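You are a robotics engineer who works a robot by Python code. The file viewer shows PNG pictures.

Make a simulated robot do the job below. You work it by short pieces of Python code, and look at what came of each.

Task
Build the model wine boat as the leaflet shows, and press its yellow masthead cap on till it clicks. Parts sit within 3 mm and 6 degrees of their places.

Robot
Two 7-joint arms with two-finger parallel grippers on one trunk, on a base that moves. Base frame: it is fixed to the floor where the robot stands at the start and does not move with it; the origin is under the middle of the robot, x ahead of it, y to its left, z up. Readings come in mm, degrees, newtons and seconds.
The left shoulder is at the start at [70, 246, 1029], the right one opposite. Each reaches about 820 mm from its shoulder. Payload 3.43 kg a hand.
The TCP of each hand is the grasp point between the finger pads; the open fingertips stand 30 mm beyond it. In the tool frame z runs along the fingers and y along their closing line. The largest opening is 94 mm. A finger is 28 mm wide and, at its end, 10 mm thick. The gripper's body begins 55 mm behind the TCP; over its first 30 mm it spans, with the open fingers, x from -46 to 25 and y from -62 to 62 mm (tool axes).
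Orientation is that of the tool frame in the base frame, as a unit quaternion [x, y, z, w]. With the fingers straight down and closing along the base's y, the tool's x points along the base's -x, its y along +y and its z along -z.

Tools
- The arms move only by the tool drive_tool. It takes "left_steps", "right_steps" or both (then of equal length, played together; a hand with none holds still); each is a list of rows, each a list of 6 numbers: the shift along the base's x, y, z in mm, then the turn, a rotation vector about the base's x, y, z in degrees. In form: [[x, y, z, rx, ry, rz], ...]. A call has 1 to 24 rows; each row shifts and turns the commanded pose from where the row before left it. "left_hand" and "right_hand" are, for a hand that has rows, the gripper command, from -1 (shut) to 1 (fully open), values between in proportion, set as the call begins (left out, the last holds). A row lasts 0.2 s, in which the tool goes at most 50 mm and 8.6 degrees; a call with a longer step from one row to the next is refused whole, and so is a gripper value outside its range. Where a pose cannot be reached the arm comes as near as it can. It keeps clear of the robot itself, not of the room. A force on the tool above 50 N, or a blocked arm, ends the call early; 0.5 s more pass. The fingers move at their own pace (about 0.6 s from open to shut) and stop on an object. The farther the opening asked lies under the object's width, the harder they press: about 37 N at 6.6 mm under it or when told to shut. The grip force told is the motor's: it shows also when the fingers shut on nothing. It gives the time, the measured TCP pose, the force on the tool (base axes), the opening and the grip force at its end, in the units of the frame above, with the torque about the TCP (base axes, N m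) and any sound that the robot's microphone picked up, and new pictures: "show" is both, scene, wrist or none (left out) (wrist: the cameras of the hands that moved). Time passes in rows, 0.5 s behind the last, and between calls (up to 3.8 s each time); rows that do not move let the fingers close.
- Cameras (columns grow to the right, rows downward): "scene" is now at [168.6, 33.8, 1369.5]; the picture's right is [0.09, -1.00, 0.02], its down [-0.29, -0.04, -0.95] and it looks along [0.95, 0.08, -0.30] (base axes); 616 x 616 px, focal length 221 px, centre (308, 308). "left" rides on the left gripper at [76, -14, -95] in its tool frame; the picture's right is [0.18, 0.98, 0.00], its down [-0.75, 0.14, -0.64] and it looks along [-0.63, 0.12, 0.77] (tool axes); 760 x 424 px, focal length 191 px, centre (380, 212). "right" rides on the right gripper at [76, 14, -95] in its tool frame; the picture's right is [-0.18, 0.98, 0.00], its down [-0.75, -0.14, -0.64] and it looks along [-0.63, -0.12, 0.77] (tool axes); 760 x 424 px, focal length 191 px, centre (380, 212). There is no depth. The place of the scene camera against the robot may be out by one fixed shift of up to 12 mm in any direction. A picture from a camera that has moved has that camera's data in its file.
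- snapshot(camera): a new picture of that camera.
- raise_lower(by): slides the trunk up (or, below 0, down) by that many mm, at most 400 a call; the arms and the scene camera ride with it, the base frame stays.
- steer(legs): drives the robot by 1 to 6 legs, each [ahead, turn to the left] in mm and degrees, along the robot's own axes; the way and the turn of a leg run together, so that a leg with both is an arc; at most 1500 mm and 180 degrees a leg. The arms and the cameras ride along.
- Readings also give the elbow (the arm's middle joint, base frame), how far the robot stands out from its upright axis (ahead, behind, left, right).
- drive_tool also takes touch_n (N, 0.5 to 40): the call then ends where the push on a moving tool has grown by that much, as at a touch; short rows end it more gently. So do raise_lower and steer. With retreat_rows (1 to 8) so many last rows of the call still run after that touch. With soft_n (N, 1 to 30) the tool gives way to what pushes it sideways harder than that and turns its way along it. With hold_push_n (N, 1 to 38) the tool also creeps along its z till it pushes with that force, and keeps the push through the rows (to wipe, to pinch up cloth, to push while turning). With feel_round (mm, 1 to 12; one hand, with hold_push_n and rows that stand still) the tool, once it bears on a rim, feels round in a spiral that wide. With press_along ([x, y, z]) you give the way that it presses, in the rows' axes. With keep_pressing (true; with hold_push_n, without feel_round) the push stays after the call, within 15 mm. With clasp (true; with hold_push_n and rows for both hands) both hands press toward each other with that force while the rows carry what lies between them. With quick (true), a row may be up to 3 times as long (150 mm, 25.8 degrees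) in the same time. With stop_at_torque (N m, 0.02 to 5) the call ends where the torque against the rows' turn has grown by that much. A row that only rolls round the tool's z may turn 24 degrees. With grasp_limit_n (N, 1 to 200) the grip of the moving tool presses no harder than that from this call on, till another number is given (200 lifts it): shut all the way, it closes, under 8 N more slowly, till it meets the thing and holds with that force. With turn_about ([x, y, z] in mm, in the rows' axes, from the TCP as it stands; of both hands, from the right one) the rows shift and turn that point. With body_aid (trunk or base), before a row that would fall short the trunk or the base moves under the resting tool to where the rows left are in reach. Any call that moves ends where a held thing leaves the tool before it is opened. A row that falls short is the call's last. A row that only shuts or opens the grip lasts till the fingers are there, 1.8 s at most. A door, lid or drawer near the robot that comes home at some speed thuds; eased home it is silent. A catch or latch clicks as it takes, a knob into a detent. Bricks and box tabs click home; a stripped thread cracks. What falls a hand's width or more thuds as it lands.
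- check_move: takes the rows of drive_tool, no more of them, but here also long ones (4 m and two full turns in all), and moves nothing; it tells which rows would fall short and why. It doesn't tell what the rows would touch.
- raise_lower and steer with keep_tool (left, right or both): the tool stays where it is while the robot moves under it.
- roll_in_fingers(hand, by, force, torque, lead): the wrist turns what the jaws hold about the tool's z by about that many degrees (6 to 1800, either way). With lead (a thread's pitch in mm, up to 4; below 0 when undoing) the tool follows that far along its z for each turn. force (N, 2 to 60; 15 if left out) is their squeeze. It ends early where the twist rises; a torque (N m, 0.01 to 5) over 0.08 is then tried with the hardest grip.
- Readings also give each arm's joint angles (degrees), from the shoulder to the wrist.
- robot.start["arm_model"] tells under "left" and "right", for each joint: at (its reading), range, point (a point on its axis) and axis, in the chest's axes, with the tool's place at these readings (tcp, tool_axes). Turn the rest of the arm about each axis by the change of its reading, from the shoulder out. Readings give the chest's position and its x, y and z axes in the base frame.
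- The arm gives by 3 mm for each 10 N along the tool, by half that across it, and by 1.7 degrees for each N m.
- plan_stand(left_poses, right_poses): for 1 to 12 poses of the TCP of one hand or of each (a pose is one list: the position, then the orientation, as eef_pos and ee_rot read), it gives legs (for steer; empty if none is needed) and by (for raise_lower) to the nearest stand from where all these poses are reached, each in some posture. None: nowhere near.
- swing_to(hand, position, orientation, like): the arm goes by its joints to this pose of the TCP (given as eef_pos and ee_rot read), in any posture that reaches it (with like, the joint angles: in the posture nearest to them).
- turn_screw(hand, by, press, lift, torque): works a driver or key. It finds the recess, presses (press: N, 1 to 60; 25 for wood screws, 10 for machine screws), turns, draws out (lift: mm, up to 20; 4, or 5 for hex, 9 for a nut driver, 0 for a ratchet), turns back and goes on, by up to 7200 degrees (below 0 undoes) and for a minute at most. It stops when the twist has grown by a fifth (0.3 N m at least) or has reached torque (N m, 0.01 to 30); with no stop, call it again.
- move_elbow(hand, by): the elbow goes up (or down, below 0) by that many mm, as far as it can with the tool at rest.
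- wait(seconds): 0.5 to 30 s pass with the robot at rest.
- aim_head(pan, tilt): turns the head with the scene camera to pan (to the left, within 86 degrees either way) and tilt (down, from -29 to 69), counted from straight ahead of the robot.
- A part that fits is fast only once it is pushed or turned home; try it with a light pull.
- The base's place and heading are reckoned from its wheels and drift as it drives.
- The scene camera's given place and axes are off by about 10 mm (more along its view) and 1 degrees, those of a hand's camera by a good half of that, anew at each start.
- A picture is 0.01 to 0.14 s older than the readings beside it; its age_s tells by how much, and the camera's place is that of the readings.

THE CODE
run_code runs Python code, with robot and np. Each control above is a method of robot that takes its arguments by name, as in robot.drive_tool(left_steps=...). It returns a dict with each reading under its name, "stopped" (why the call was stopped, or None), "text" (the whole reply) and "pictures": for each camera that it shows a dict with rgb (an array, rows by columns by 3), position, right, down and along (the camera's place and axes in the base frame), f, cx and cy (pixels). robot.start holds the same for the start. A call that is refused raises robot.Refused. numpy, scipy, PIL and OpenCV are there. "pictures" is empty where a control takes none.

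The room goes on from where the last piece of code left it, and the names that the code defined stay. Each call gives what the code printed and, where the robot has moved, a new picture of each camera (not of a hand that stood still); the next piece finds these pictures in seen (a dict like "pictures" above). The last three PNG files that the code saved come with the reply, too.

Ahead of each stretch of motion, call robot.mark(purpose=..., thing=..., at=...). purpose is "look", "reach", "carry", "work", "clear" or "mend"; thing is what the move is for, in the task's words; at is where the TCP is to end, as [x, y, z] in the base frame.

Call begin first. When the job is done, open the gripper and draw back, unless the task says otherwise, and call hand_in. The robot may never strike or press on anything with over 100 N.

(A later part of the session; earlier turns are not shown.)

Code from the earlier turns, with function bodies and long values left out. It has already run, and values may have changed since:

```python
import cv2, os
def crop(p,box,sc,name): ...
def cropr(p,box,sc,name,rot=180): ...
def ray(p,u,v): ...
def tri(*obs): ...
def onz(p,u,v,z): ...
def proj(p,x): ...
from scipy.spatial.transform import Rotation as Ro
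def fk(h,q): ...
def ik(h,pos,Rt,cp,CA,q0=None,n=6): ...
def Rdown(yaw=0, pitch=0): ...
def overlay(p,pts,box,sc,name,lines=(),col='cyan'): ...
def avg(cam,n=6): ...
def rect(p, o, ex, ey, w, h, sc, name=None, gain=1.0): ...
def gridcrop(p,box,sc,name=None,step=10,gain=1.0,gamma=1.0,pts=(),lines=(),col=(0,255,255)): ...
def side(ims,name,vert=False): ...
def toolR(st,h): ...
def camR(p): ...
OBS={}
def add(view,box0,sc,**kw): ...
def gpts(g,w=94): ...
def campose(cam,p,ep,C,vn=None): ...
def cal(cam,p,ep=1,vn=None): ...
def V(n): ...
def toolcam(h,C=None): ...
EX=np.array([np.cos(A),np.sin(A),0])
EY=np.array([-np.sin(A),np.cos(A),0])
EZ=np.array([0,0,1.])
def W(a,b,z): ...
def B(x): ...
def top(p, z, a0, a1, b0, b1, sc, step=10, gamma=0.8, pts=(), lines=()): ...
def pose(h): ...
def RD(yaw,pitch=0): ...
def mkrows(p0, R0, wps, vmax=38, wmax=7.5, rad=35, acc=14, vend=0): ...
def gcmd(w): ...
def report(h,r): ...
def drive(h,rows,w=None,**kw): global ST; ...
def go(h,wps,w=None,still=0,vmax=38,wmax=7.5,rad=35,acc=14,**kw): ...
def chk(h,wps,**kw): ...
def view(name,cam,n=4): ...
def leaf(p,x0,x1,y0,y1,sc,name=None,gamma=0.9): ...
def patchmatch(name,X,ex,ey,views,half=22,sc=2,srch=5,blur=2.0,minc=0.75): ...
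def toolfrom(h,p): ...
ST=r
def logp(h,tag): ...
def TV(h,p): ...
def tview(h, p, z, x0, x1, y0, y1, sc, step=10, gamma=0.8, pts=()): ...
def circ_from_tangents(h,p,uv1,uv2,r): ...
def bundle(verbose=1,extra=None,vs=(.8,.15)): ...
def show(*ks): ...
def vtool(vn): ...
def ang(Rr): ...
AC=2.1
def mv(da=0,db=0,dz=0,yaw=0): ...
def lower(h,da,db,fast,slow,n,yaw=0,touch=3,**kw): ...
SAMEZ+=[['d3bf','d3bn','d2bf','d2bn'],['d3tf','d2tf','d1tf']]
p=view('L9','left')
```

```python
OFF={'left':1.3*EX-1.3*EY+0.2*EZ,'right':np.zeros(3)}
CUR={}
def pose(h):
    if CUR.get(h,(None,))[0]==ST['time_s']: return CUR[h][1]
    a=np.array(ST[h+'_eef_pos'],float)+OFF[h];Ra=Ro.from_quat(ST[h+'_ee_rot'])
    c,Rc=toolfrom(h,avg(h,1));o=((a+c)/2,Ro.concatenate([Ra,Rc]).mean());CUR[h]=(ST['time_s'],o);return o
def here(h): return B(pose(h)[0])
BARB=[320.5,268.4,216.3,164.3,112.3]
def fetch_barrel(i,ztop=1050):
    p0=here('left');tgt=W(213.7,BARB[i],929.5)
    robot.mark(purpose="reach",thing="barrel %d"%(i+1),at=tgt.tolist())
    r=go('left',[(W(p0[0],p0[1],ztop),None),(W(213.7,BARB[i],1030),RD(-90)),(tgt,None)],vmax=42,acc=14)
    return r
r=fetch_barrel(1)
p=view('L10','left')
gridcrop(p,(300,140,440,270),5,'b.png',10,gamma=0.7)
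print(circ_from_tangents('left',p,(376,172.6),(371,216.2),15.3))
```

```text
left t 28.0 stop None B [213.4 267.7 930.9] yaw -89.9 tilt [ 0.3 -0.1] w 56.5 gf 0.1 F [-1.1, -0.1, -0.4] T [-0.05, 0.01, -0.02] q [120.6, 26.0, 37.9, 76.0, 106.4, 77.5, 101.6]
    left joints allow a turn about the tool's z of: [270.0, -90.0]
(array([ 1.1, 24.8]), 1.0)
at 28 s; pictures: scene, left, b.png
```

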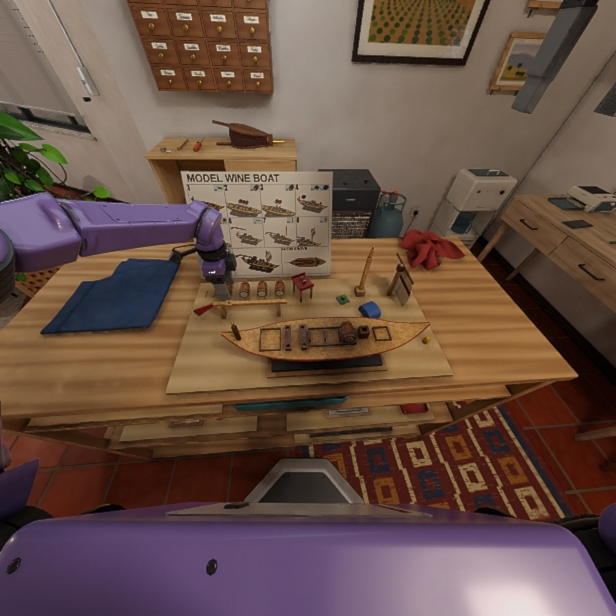

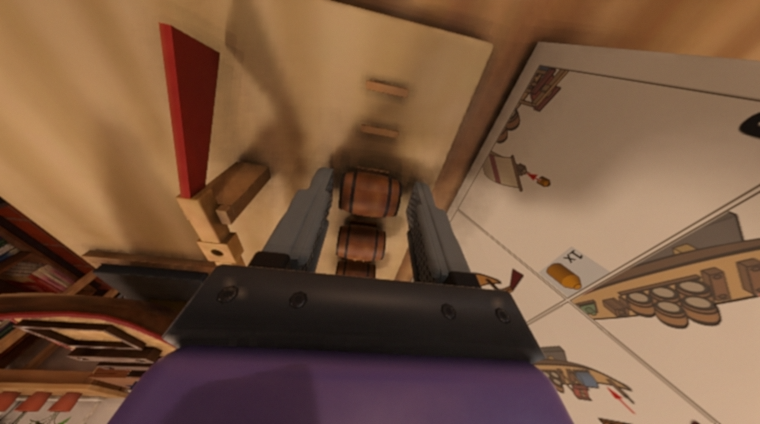

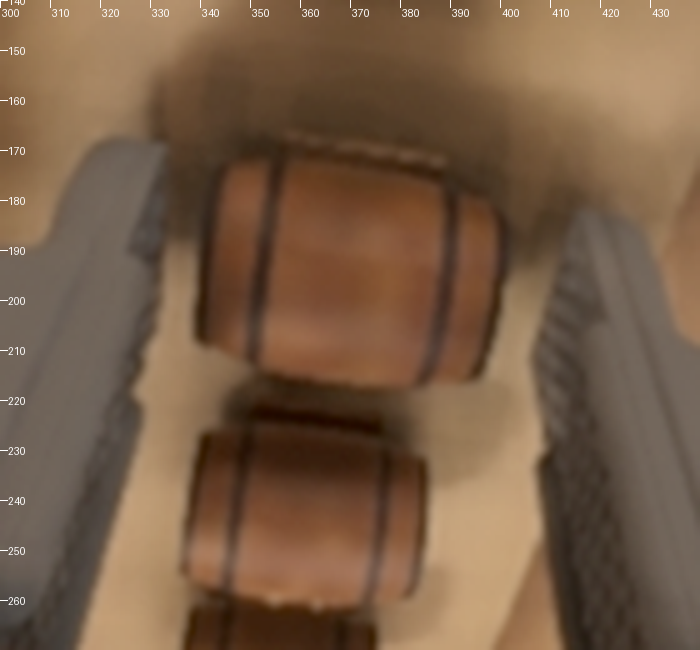

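```python
def carry_barrel(i,b,zh=1022,zt=1048):
    r=drive('left',[[0]*6],w=35)
    assert 37<r['left_gripper_width']<42
    p0=here('left')
    robot.mark(purpose="carry",thing="barrel %d to the boat"%(i+1),at=W(AC,b,zh-24).tolist())
    r=go('left',[(W(p0[0],p0[1],1030),None),(W(AC+12,b+10,zt+8),None),(W(AC,b,zh),RD(-90))],vmax=42,rad=30)
    logp('left','hov')
carry_barrel(1,-10.8)
p=view('L11','left')
side([top(p,966.5,-40,40,-50,100,7,pts=[(25.5,54.9),(25.1,88.6),(-21,54.9)]),gridcrop(p,(300,140,440,270),4,None,10,gamma=0.7)],'a.png',True)
```

```text
left t 29.0 stop None B [213.1 267.4 931.1] yaw -89.9 tilt [ 0.1 -0.1] w 39.3 gf 22.1 F [1.1, -0.1, 0.8] T [-0.01, -0.01, 0.01] q [120.6, 26.0, 37.9, 75.9, 106.5, 77.6, 101.5]
    left_mean force: [-0.24, 0.04, 0.21]
    right_mean force: [-0.27, -0.08, 0.34]
    left joints allow a turn about the tool's z of: [270.0, -90.0]
left t 33.1 stop None B [   3.5  -10.5 1021.2] yaw -89.9 tilt [ 0.  -0.2] w 39.3 gf 22.4 F [-0.3, 0.1, 0.1] T [-0.01, 0.02, -0.02] q [136.1, 0.0, 58.5, 93.9, 117.1, 78.3, 141.8]
    left joints allow a turn about the tool's z of: [310.0, -40.0]
   cam-derived [   2.2  -11.1 1020.6]
at 33 s; pictures: scene, left, a.png
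```

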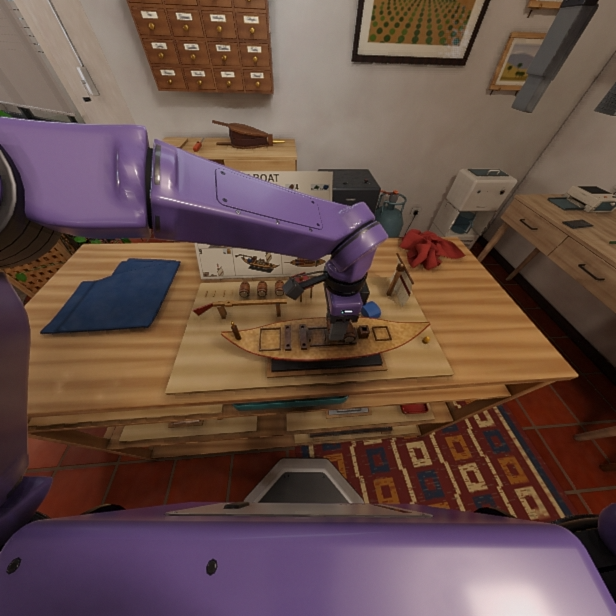

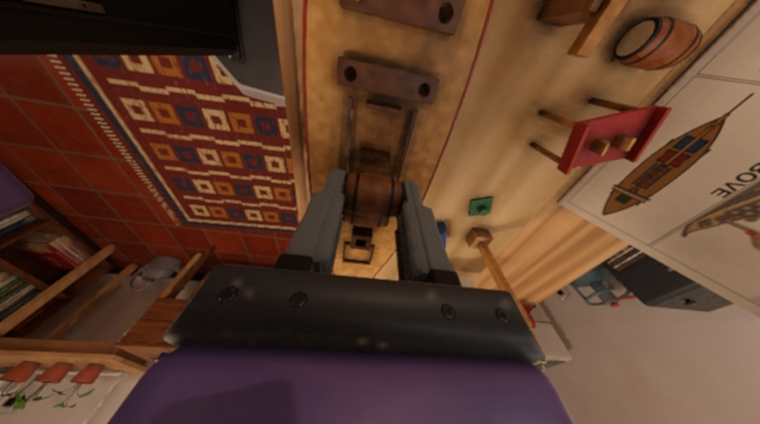

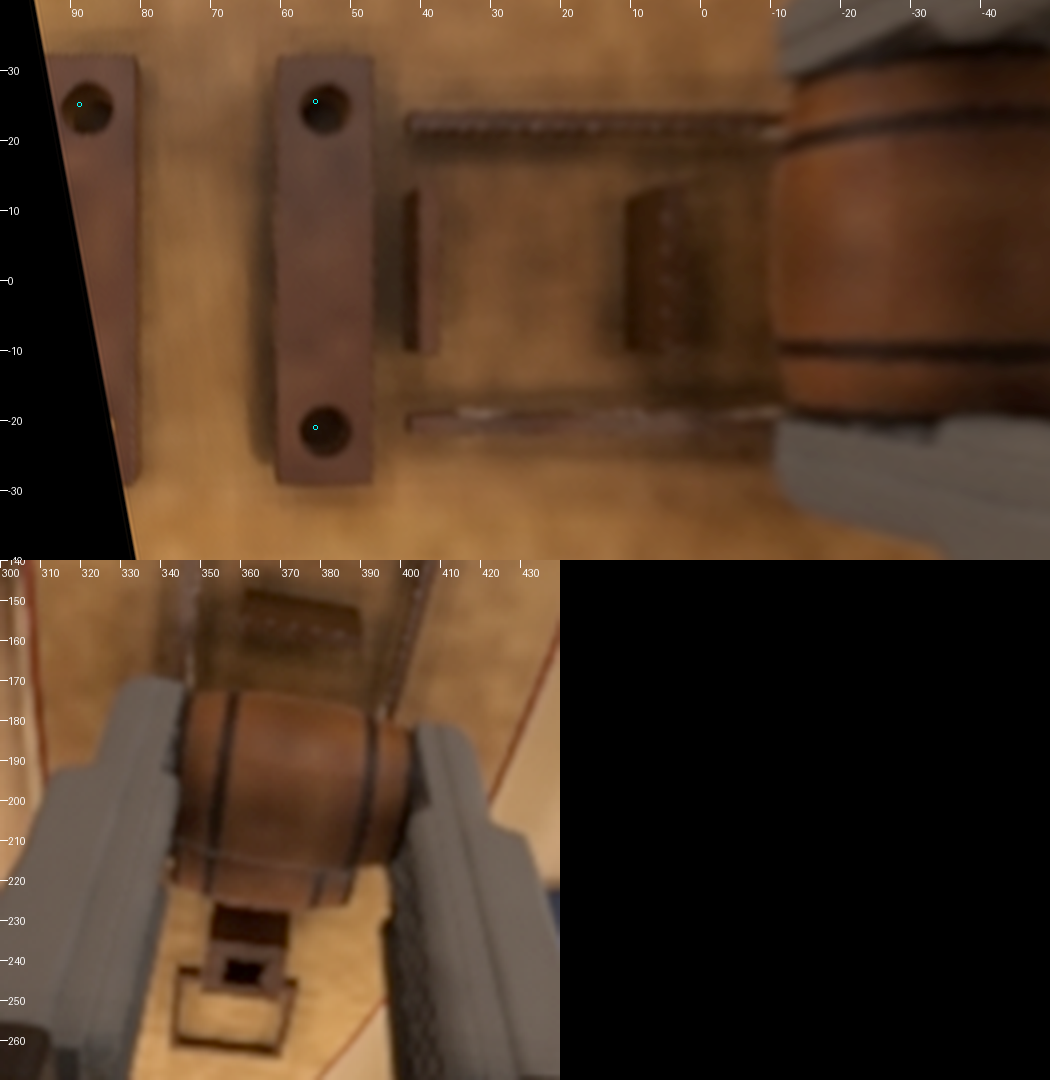

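```python
add('L11',(0,0),1,**{k:tuple(proj(p,W(a,b,966.5))) for k,(a,b) in dict(HFB=(24.5,53.6),HNB=(-21.5,53.6),HFS=(24.7,87.6)).items()})
add('L11',(300,140-140),4,step=(244,972),hNB=(173,1047),hFB=(279,1055),hNS=(177,969),hFS=(296,982))
add('S2',(215,305),6.5,HNB=(577,260),HNS=(475,263))
r=lower('left',-0.6,-0.6,16,1.2,8);logp('left','set2')
```

```text
left t 35.4 stop stopped in row 9 (left hand): the force on the tool changed by as much as was asked; the commanded pose now lies on the row's line, as far along as the tool got B [   0.5  -10.4 1003. ] yaw -89.9 tilt [ 0.1 -0.1] w 39.3 gf 22.0 F [0.2, 0.1, -0.5] T [0.03, -0.01, 0.0] q [134.5, -0.6, 57.8, 95.0, 116.4, 75.6, 144.0]
    left joints allow a turn about the tool's z of: [320.0, -30.0]
    stopped in row 9 (left hand): the force on the tool changed by as much as was asked; the commanded pose now lies on the row's line, as far along as the tool got
   cam-derived [  -0.5   -9.5 1002.9]
at 35 s; pictures: scene, left
```

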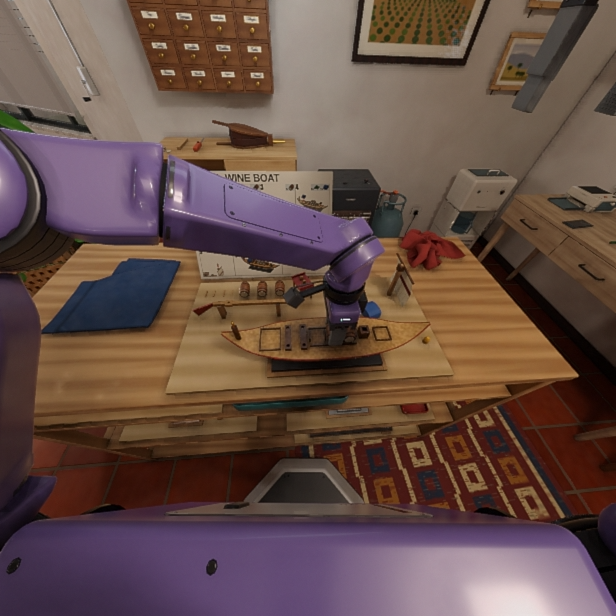

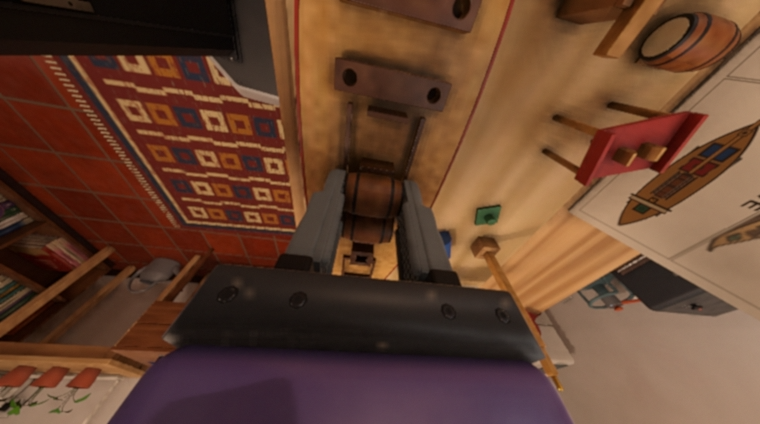

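```python
def holefind(p,a,b,z,r=3.7,srch=4,sc=8):
    h=r+srch+3;im=rect(p,W(a+h,b+h,z),-EY,-EX,2*h,2*h,sc).astype('f')
    g=cv2.GaussianBlur(im.sum(2),(0,0),2);gy,gx=np.gradient(g)
    th=np.linspace(0,2*np.pi,60,endpoint=False);best=None
    n=int(srch*sc);c=h*sc
    dx,dy=np.meshgrid(np.arange(-n,n+1),np.arange(-n,n+1))
    X=(c+dx[...,None]+r*sc*np.cos(th)).round().astype(int);Y=(c+dy[...,None]+r*sc*np.sin(th)).round().astype(int)
    sc_=np.clip(gx[Y,X]*np.cos(th)+gy[Y,X]*np.sin(th),0,None)
    s_=np.sqrt(sc_).mean(-1);j,i=np.unravel_index(s_.argmax(),s_.shape)
    return np.array([a-dy[j,i]/sc,b-dx[j,i]/sc]),s_.max()
HOLES={'HFB':(25.3,54.7),'HNB':(-20.7,54.7),'HFS':(25.3,88.7),'HNS':(-20.7,88.7)}
def locholes(vn,keys=None,addobs=True):
    p=V(vn);ds=[]
    for k,(a,b) in HOLES.items():
        if keys and k not in keys: continue
        uv=proj(p,W(a,b,966.5))
        if not(8<uv[1]<410 and 8<uv[0]<750):continue
        c,q=holefind(p,a,b,966.5);print('  ',k,c.round(1),round(q,2));ds.append(np.array([a,b])-c)
        if addobs:OBS.setdefault(k,{})[vn]=tuple(proj(p,W(*c,966.5)))
    d=np.mean(ds,0);t=B(vtool(vn)[0]);t[:2]+=d;print('true tool',t.round(1),ang(vtool(vn)[1]));return t
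p=view('L12','left');locholes('L11');t=locholes('L12')
side([top(p,966.5,-40,40,-50,100,7,pts=list(HOLES.values())),gridcrop(p,(300,140,440,270),4,None,10,gamma=0.7)],'a.png',True)
```

```text
HFB [24.4 53.6] 3.16
   HNB [-21.6  53.6] 3.26
   HFS [24.6 87.6] 3.58
true tool [   3.   -10.  1020.6] [-89.9  -0.   -0.1]
   HFB [23.9 55.2] 3.67
   HNB [-22.7  55.2] 3.48
   HFS [24.  89.4] 2.77
true tool [   1.   -10.1 1002.9] [-89.9   0.1  -0. ]
at 35 s; pictures: a.png
```

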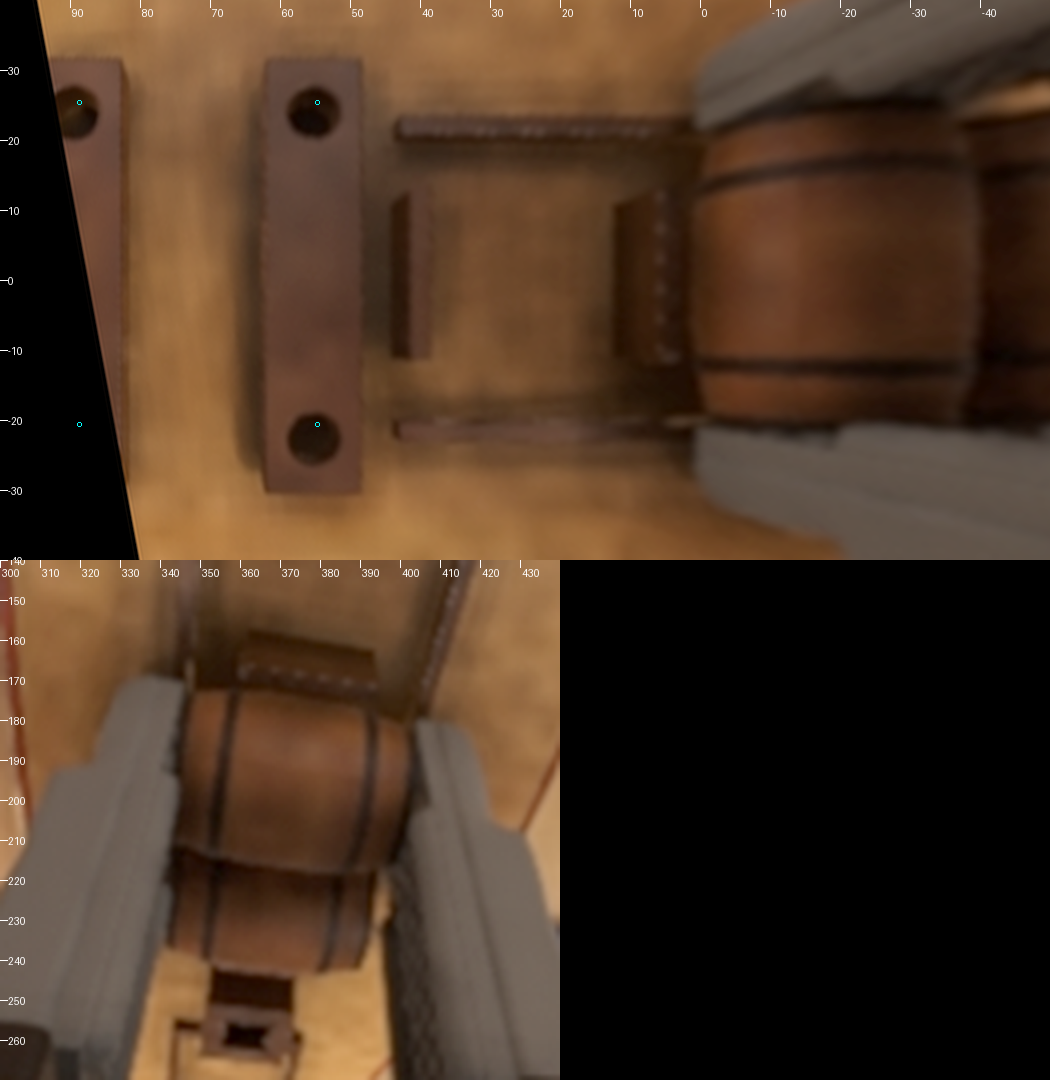

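```python
r=drive('left',[mv(1.3,0,0)]+[mv(0,0,-1.2)]*5,touch_n=3);logp('left','set2b')
p=view('L13','left');t=locholes('L13')
gridcrop(p,(300,140,440,270),5,'a.png',10,gamma=0.7)
```

```text
left t 36.8 stop stopped in row 4 (left hand): the force on the tool changed by as much as was asked; the commanded pose now lies on the row's line, as far along as the tool got B [   3.1   -9.9 1002.4] yaw -89.9 tilt [ 0.1 -0.1] w 39.3 gf 21.8 F [0.5, 0.9, 0.5] T [0.07, 0.0, 0.03] q [134.4, -0.6, 57.6, 94.8, 116.3, 75.6, 143.9]
    left joints allow a turn about the tool's z of: [320.0, -30.0]
    stopped in row 4 (left hand): the force on the tool changed by as much as was asked; the commanded pose now lies on the row's line, as far along as the tool got
   cam-derived [   2.6   -9.7 1001.7]
   HFB [25.2 55. ] 3.53
   HNB [-21.3  55. ] 3.54
   HFS [25.2 89. ] 2.72
true tool [   2.9  -10.  1001.7] [-89.9   0.1   0. ]
at 37 s; pictures: scene, a.png
```

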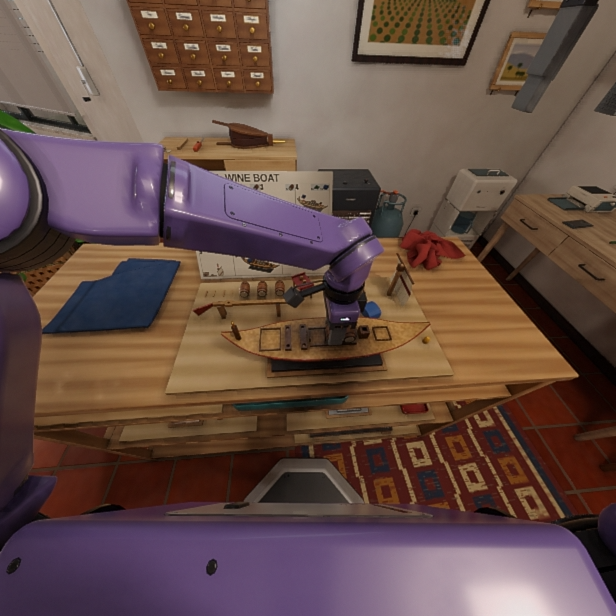

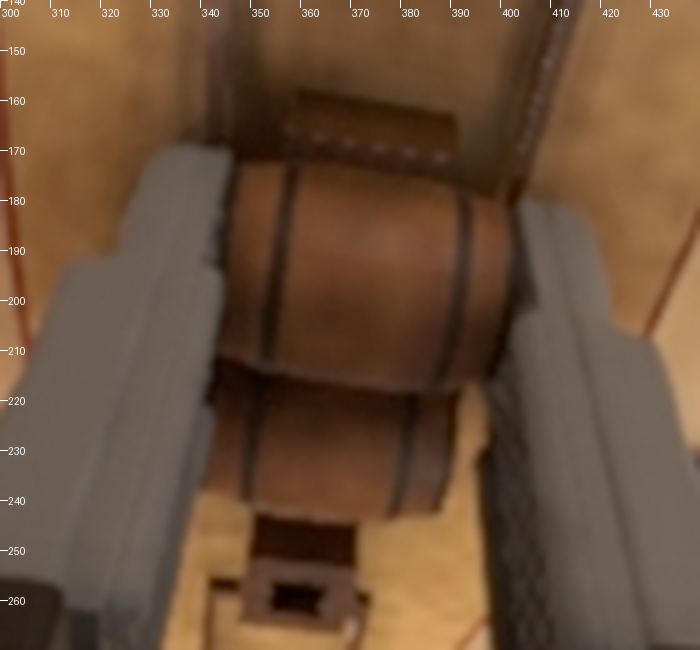

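```python
robot.mark(purpose="clear",thing="barrel 2",at=W(AC,-10,1048).tolist())
r=drive('left',[[0]*6],w=56);logp('left','rel2')
p=view('L14','left');t=locholes('L14')
side([gridcrop(V(v),(320,140,420,270),6,None,10,gamma=0.7) for v in ['L13','L14']],'a.png')
```

```text
left t 37.3 stop None B [   3.6  -11.8 1000.9] yaw -89.9 tilt [ 0.1 -0.4] w 56.0 gf 0.0 F [-0.1, 0.0, 0.1] T [0.01, -0.02, -0.01] q [134.2, -0.6, 57.6, 94.6, 116.3, 75.6, 143.7]
    left_mean force: [0.6, 0.64, 0.36]
    right_mean force: [0.15, 0.17, 0.02]
    left joints allow a turn about the tool's z of: [320.0, -30.0]
   cam-derived [   2.6  -11.4 1000.5]
   HFB [23.9 54.2] 3.56
   HNB [-22.1  54.2] 3.61
true tool [   4.   -10.9 1000.5] [-89.9   0.   -0.3]
at 37 s; pictures: scene, left, a.png
```

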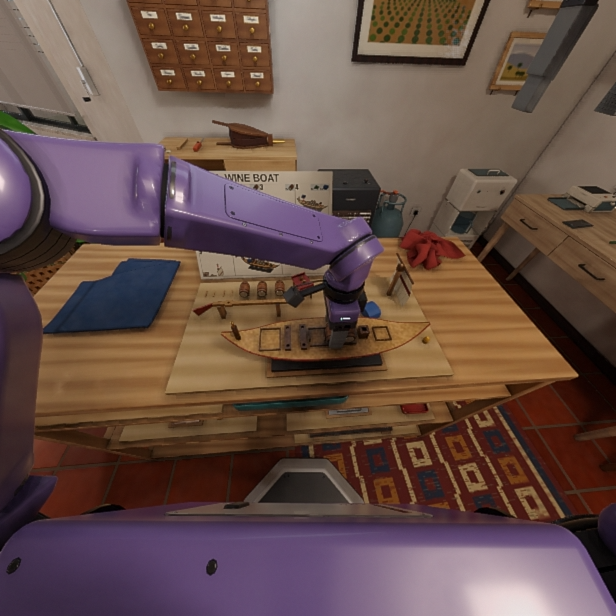

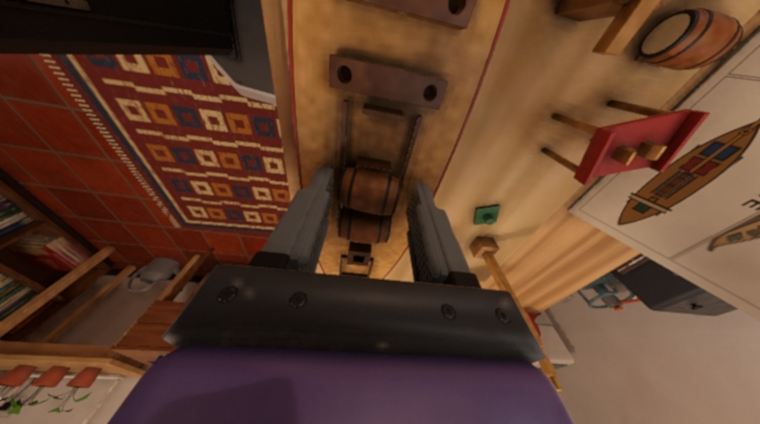

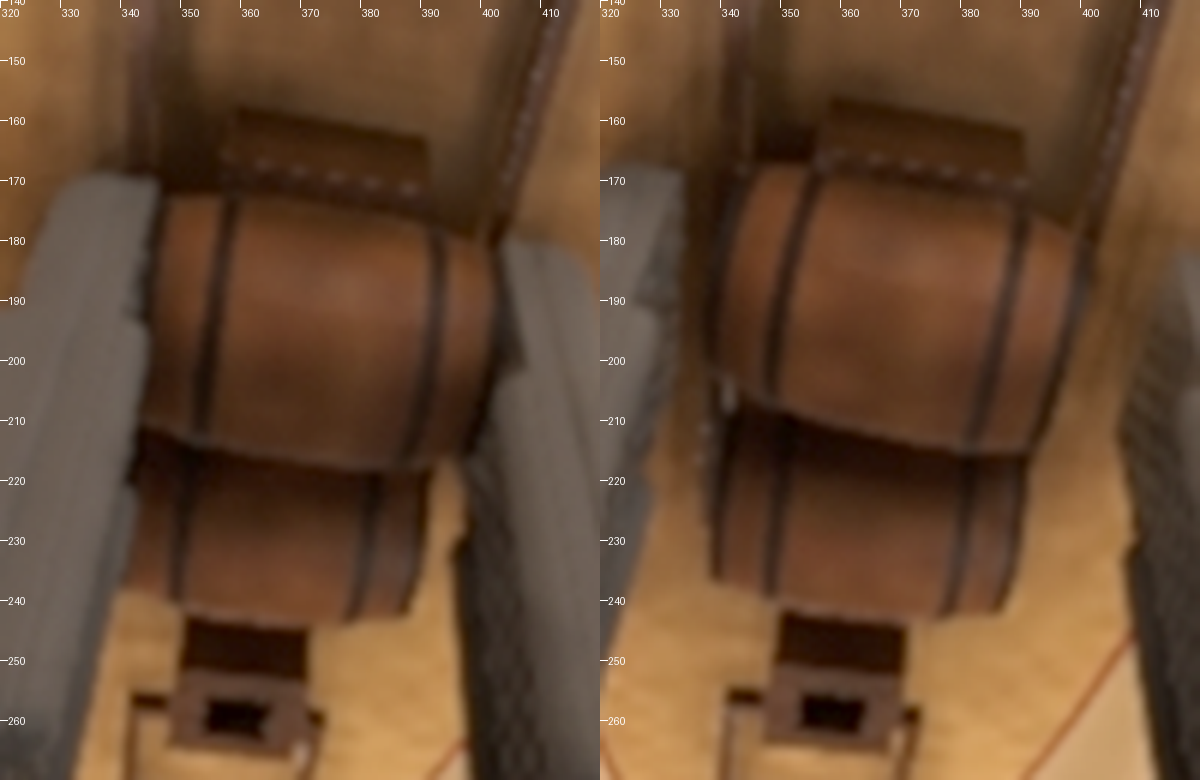

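```python
def shifted(p,da,db,dz=0):
    q=dict(p);q['position']=p['position']+da*EX+db*EY+dz*EZ;return q
def barrel_lines(a,b,z,tilt=0,yaw=0):
    Rm=Ro.from_rotvec(EZ*np.radians(yaw))*Ro.from_rotvec(-EY*np.radians(tilt));th=np.linspace(-0.9,2.2,24);Ls=[]
    for y,r_ in [(-19.5,12.6),(-11.5,14.6),(11.5,14.6),(19.5,12.6)]:
        Ls.append([W(a,b,z)+Rm.apply(y*EX+r_*np.cos(t)*EY+r_*np.sin(t)*EZ) for t in th])
    return Ls
p13=shifted(V('L13'),0.3,-0.3);p14=shifted(V('L14'),1.4,0.5)
side([gridcrop(p13,(325,150,415,255),7,None,10,gamma=0.7,lines=barrel_lines(2.9,-9.7,975.3)+barrel_lines(2,-44,973)),gridcrop(p14,(325,150,415,255),7,None,10,gamma=0.7,lines=barrel_lines(2,-10,973)+barrel_lines(2,-44,973))],'a.png')
side([top(p13,964,-30,35,-20,50,10),top(p14,964,-30,35,-20,50,10)],'b.png')
```

```text
at 37 s; pictures: a.png, b.png
```

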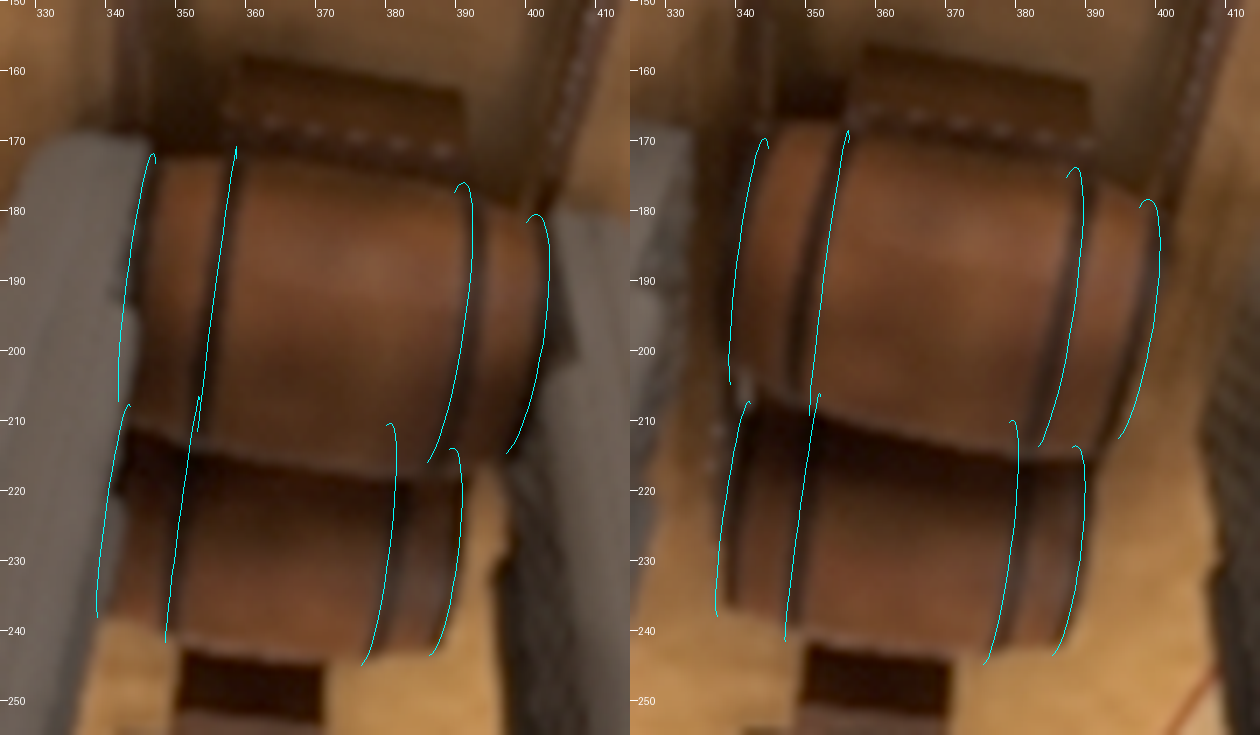

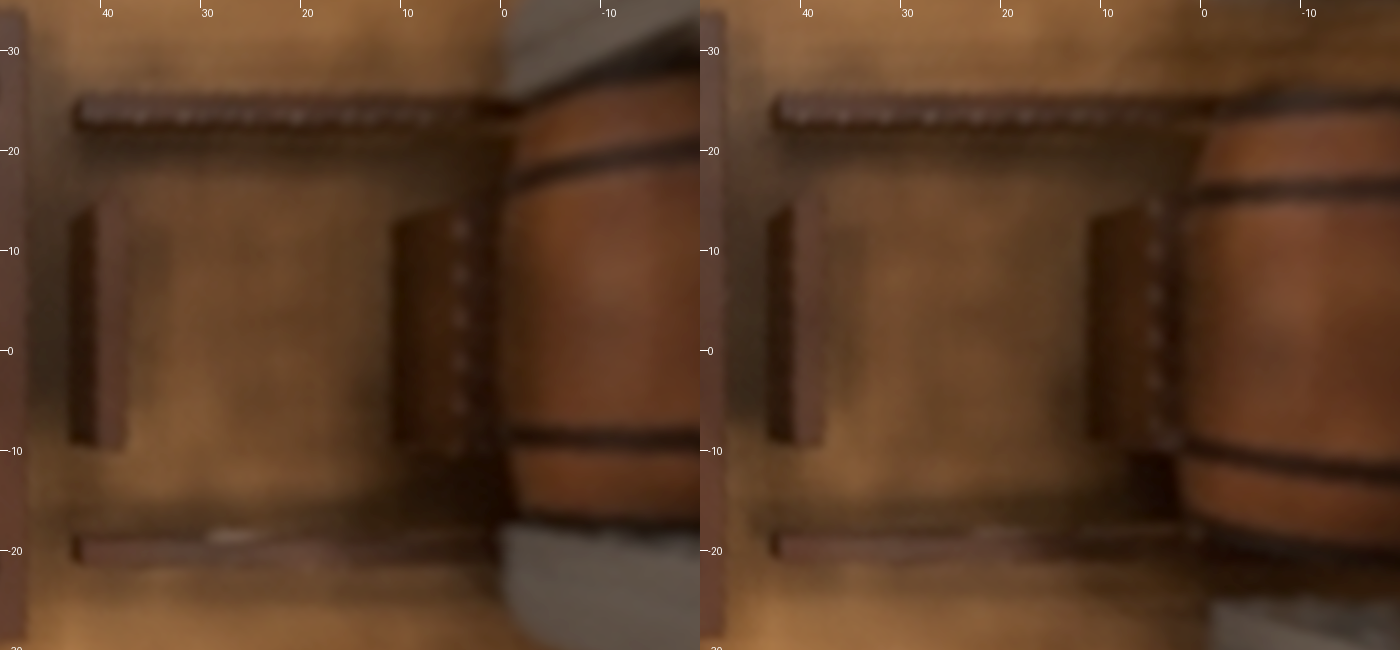

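```python
robot.mark(purpose="mend",thing="barrel 2, caught on the rail",at=W(-7,-10,1000.5).tolist())
r=drive('left',[mv(-4,0.5,0),mv(-3.5,0,0)]+[mv(-0.7,0,0)]*7,touch_n=2);logp('left','nudge')
p=view('L15','left');t=locholes('L15');d=t-B(vtool('L15')[0]);p15=shifted(p,d[0],d[1])
side([gridcrop(p15,(335,150,425,255),7,None,10,gamma=0.7,lines=barrel_lines(2,-10,973)+barrel_lines(2,-44,973)),top(p15,973,-30,35,-50,15,10)],'a.png')
```

```text
left t 39.4 stop None B [  -7.8   -9.8 1001.4] yaw -89.9 tilt [0.2 0.1] w 56.8 gf 1.2 F [2.0, -0.2, -0.2] T [0.03, -0.07, -0.02] q [135.1, -0.6, 58.3, 96.6, 116.3, 75.1, 145.6]
    left joints allow a turn about the tool's z of: [320.0, -30.0]
   cam-derived [  -7.9   -9.  1000.8]
   HFB [24.8 56.1] 3.76
   HNB [-21.3  56. ] 3.24
   HFS [24.8 90. ] 3.48
true tool [  -7.4  -10.3 1000.8] [-89.8   0.2   0.1]
at 39 s; pictures: scene, left, a.png
```

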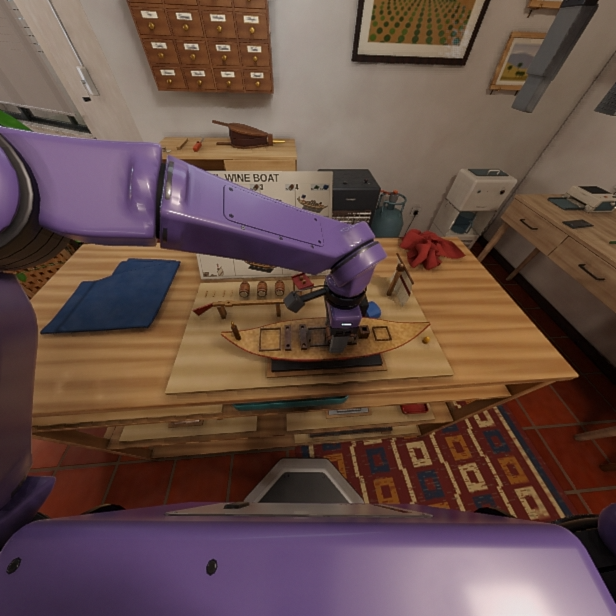

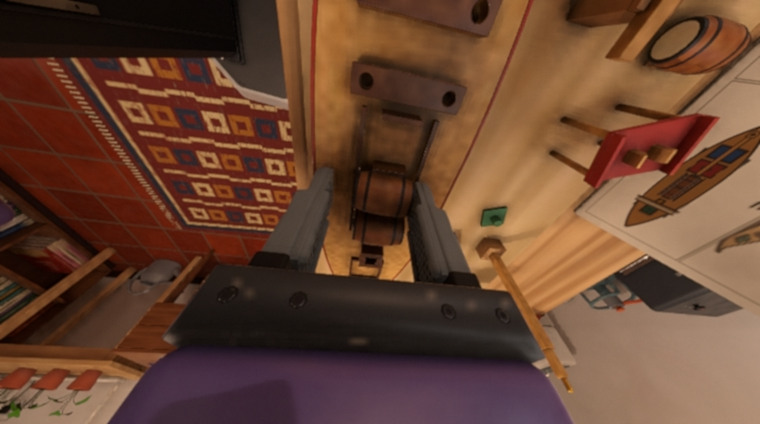

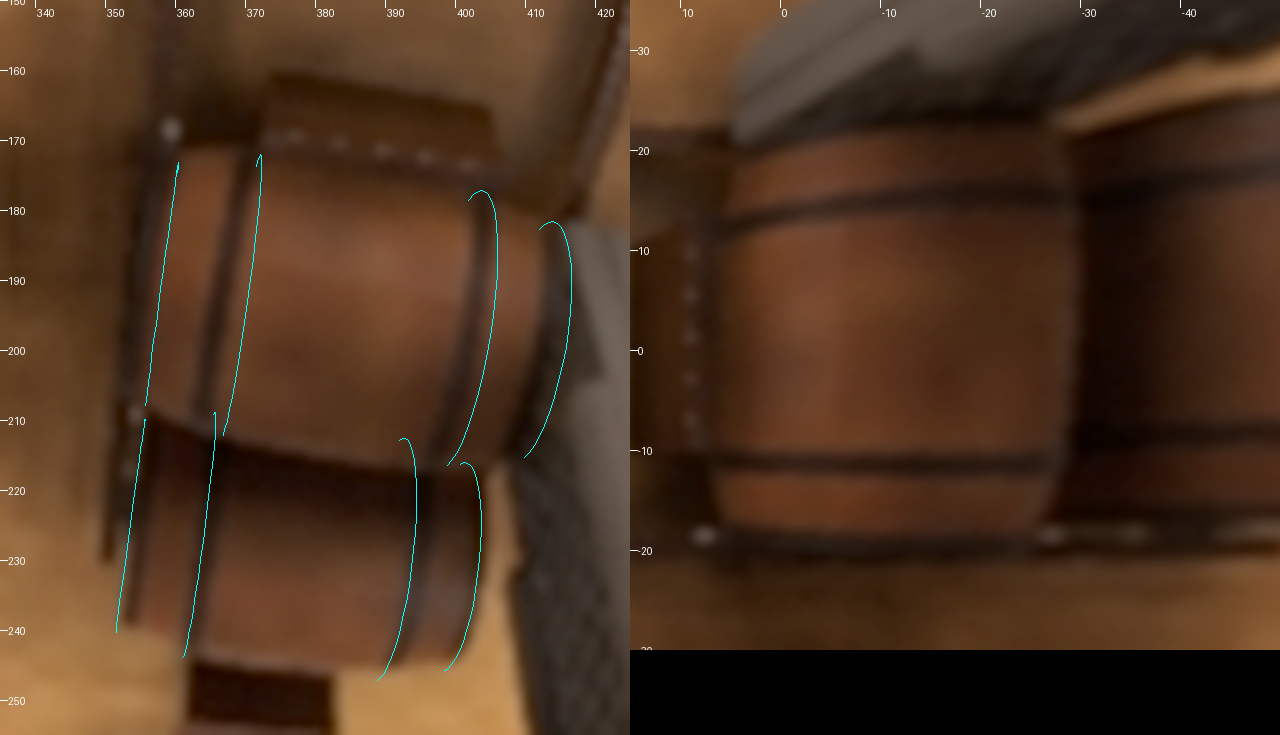

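```python
robot.mark(purpose="clear",thing="barrel 2",at=W(AC,-10,1030).tolist())
r=drive('left',[mv(4,0,0),mv(4,0,5),mv(1,0,12),mv(0,0,12)])
p=view('L16','left');t=locholes('L16');d=t-B(vtool('L16')[0]);p16=shifted(p,d[0],d[1])
side([gridcrop(p16,(325,130,415,235),7,None,10,gamma=0.7,lines=barrel_lines(1.6,-10,973)+barrel_lines(2.3,-44,973)),top(p16,973,-30,35,-65,15,9)],'a.png')
```

```text
left t 40.7 stop None B [   0.3  -10.8 1032. ] yaw -89.9 tilt [ 0.1 -0. ] w 56.5 gf 0.1 F [-1.2, -0.6, 0.3] T [-0.01, -0.01, 0.03] q [136.9, 0.1, 59.4, 93.6, 116.9, 80.2, 141.2]
    left joints allow a turn about the tool's z of: [310.0, -50.0]
   HFB [25.2 54.8] 3.28
   HNB [-21.4  54.8] 3.06
   HFS [25.  89.2] 3.46
true tool [  -0.   -11.  1031.9] [-89.9   0.1   0.2]
at 41 s; pictures: scene, left, a.png
```

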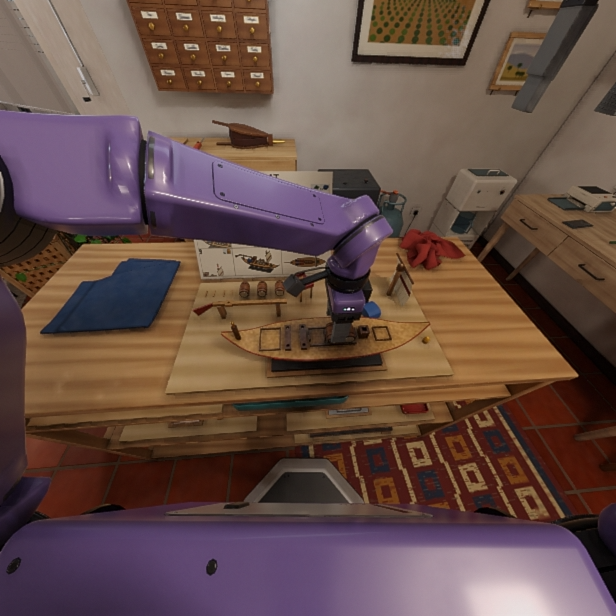

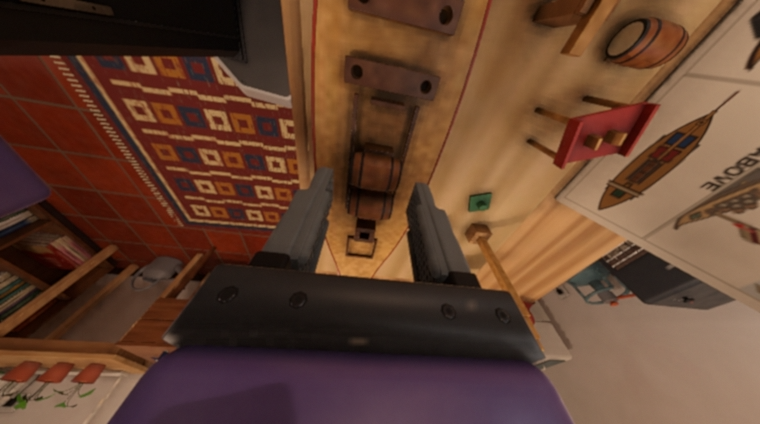

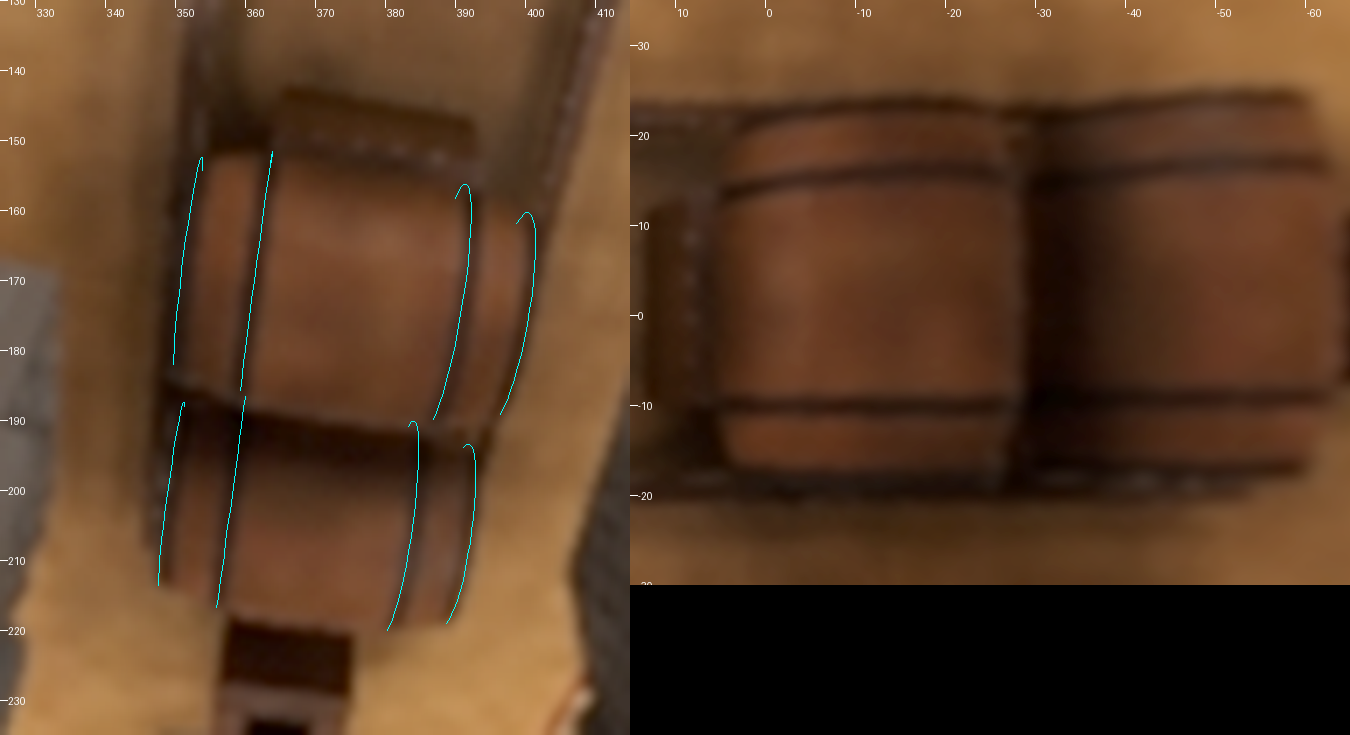

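```python
r=fetch_barrel(2,1045)
p=view('L17','left')
side([gridcrop(p,(300,140,440,270),4,None,10,gamma=0.7)],'a.png')
leaf(p,0,420,100,305,3,'b.png')
```

```text
left t 44.5 stop None B [213.  214.7 928.7] yaw -89.9 tilt [-0.1 -0.1] w 56.5 gf 0.1 F [-0.6, -0.6, 0.4] T [0.0, 0.01, 0.0] q [118.4, 19.5, 40.0, 72.9, 108.3, 77.9, 105.0]
    left joints allow a turn about the tool's z of: [270.0, -70.0]
at 44 s; pictures: scene, left, a.png, b.png
```

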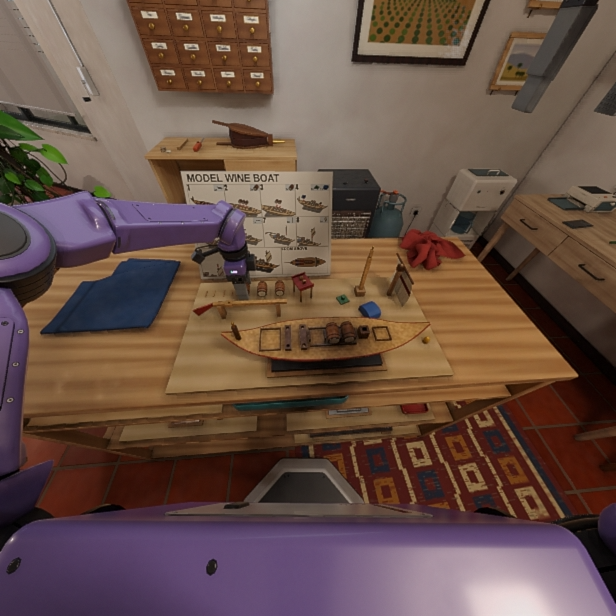

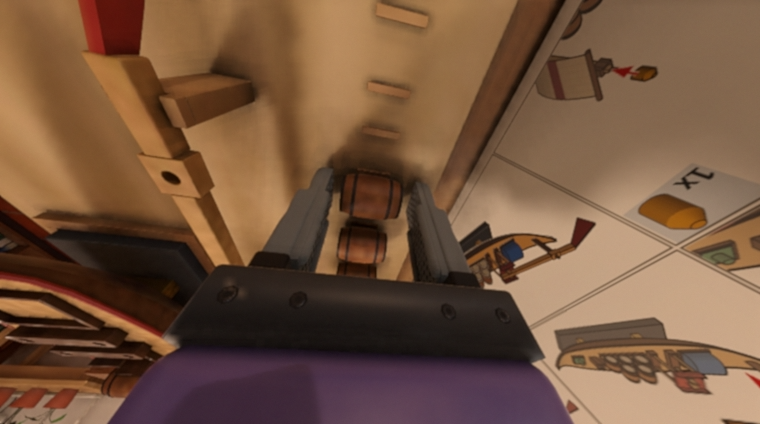

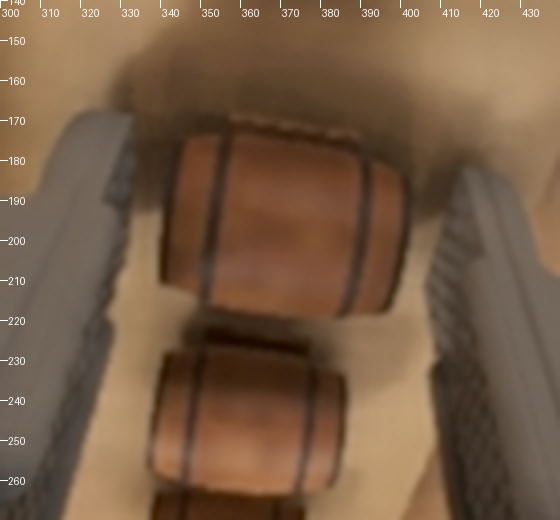

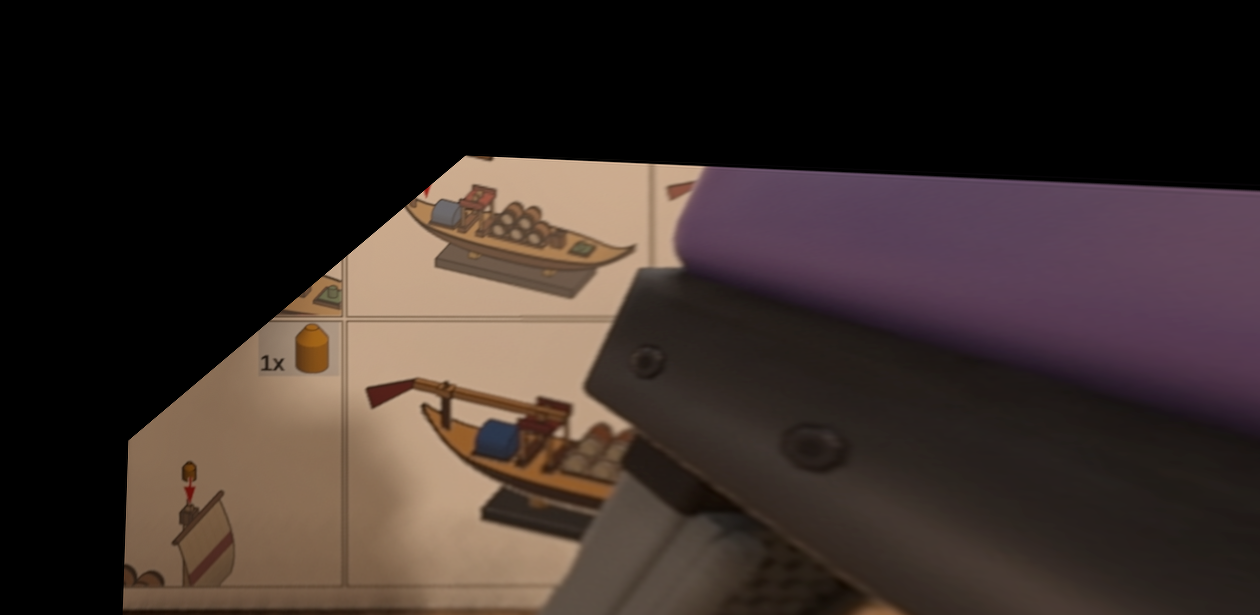

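```python
def carry_barrel(i,b,zh,zt=1052):
    r=drive('left',[[0]*6],w=35)
    assert 37<r['left_gripper_width']<42
    p0=here('left')
    robot.mark(purpose="carry",thing="barrel %d to the boat"%(i+1),at=W(AC,b,zh-9).tolist())
    rows=mkrows(*pose('left'),[(W(p0[0],p0[1],1030),None),(W(AC,b,zt+8),None),(W(AC,b,zh+6),RD(-90))],vmax=42,rad=30)+[mv(0,0,-4),mv(0,0,-2)]
    r=drive('left',rows);logp('left','hov')
carry_barrel(2,23.7,1007)
p=view('L18','left');t=locholes('L18');d=t-B(vtool('L18')[0]);q=shifted(p,d[0],d[1])
side([gridcrop(q,(325,140,415,245),7,None,10,gamma=0.7,lines=barrel_lines(t[0],t[1]+0.3,t[2]-24)),top(q,966.5,-40,40,0,110,7,pts=list(HOLES.values()))],'a.png')
```

```text
left t 45.1 stop None B [213.5 216.4 928.2] yaw -89.9 tilt [-0.1  0.1] w 39.4 gf 24.3 F [0.5, 0.6, 0.8] T [-0.03, 0.0, 0.01] q [118.3, 19.3, 40.0, 72.7, 108.2, 78.0, 105.0]
    left_mean force: [-0.1, 0.15, 0.52]
    right_mean force: [0.02, -0.06, 0.2]
    left joints allow a turn about the tool's z of: [270.0, -70.0]
left t 48.5 stop None B [   1.8   24.8 1005.7] yaw -90.0 tilt [-0.1 -0.2] w 39.4 gf 24.8 F [0.4, 0.4, -0.4] T [0.01, 0.01, 0.03] q [136.5, 5.6, 56.5, 101.4, 115.3, 74.8, 143.5]
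    left joints allow a turn about the tool's z of: [310.0, -50.0]
   cam-derived [   0.9   24.8 1005.8]
   HFB [24.9 54.8] 2.96
   HNB [-21.6  54.7] 3.13
   HFS [24.9 88.8] 3.51
   HNS [-21.6  88.8] 3.61
true tool [   1.5   24.7 1005.8] [-89.9  -0.1  -0.1]
at 48 s; pictures: scene, left, a.png
```

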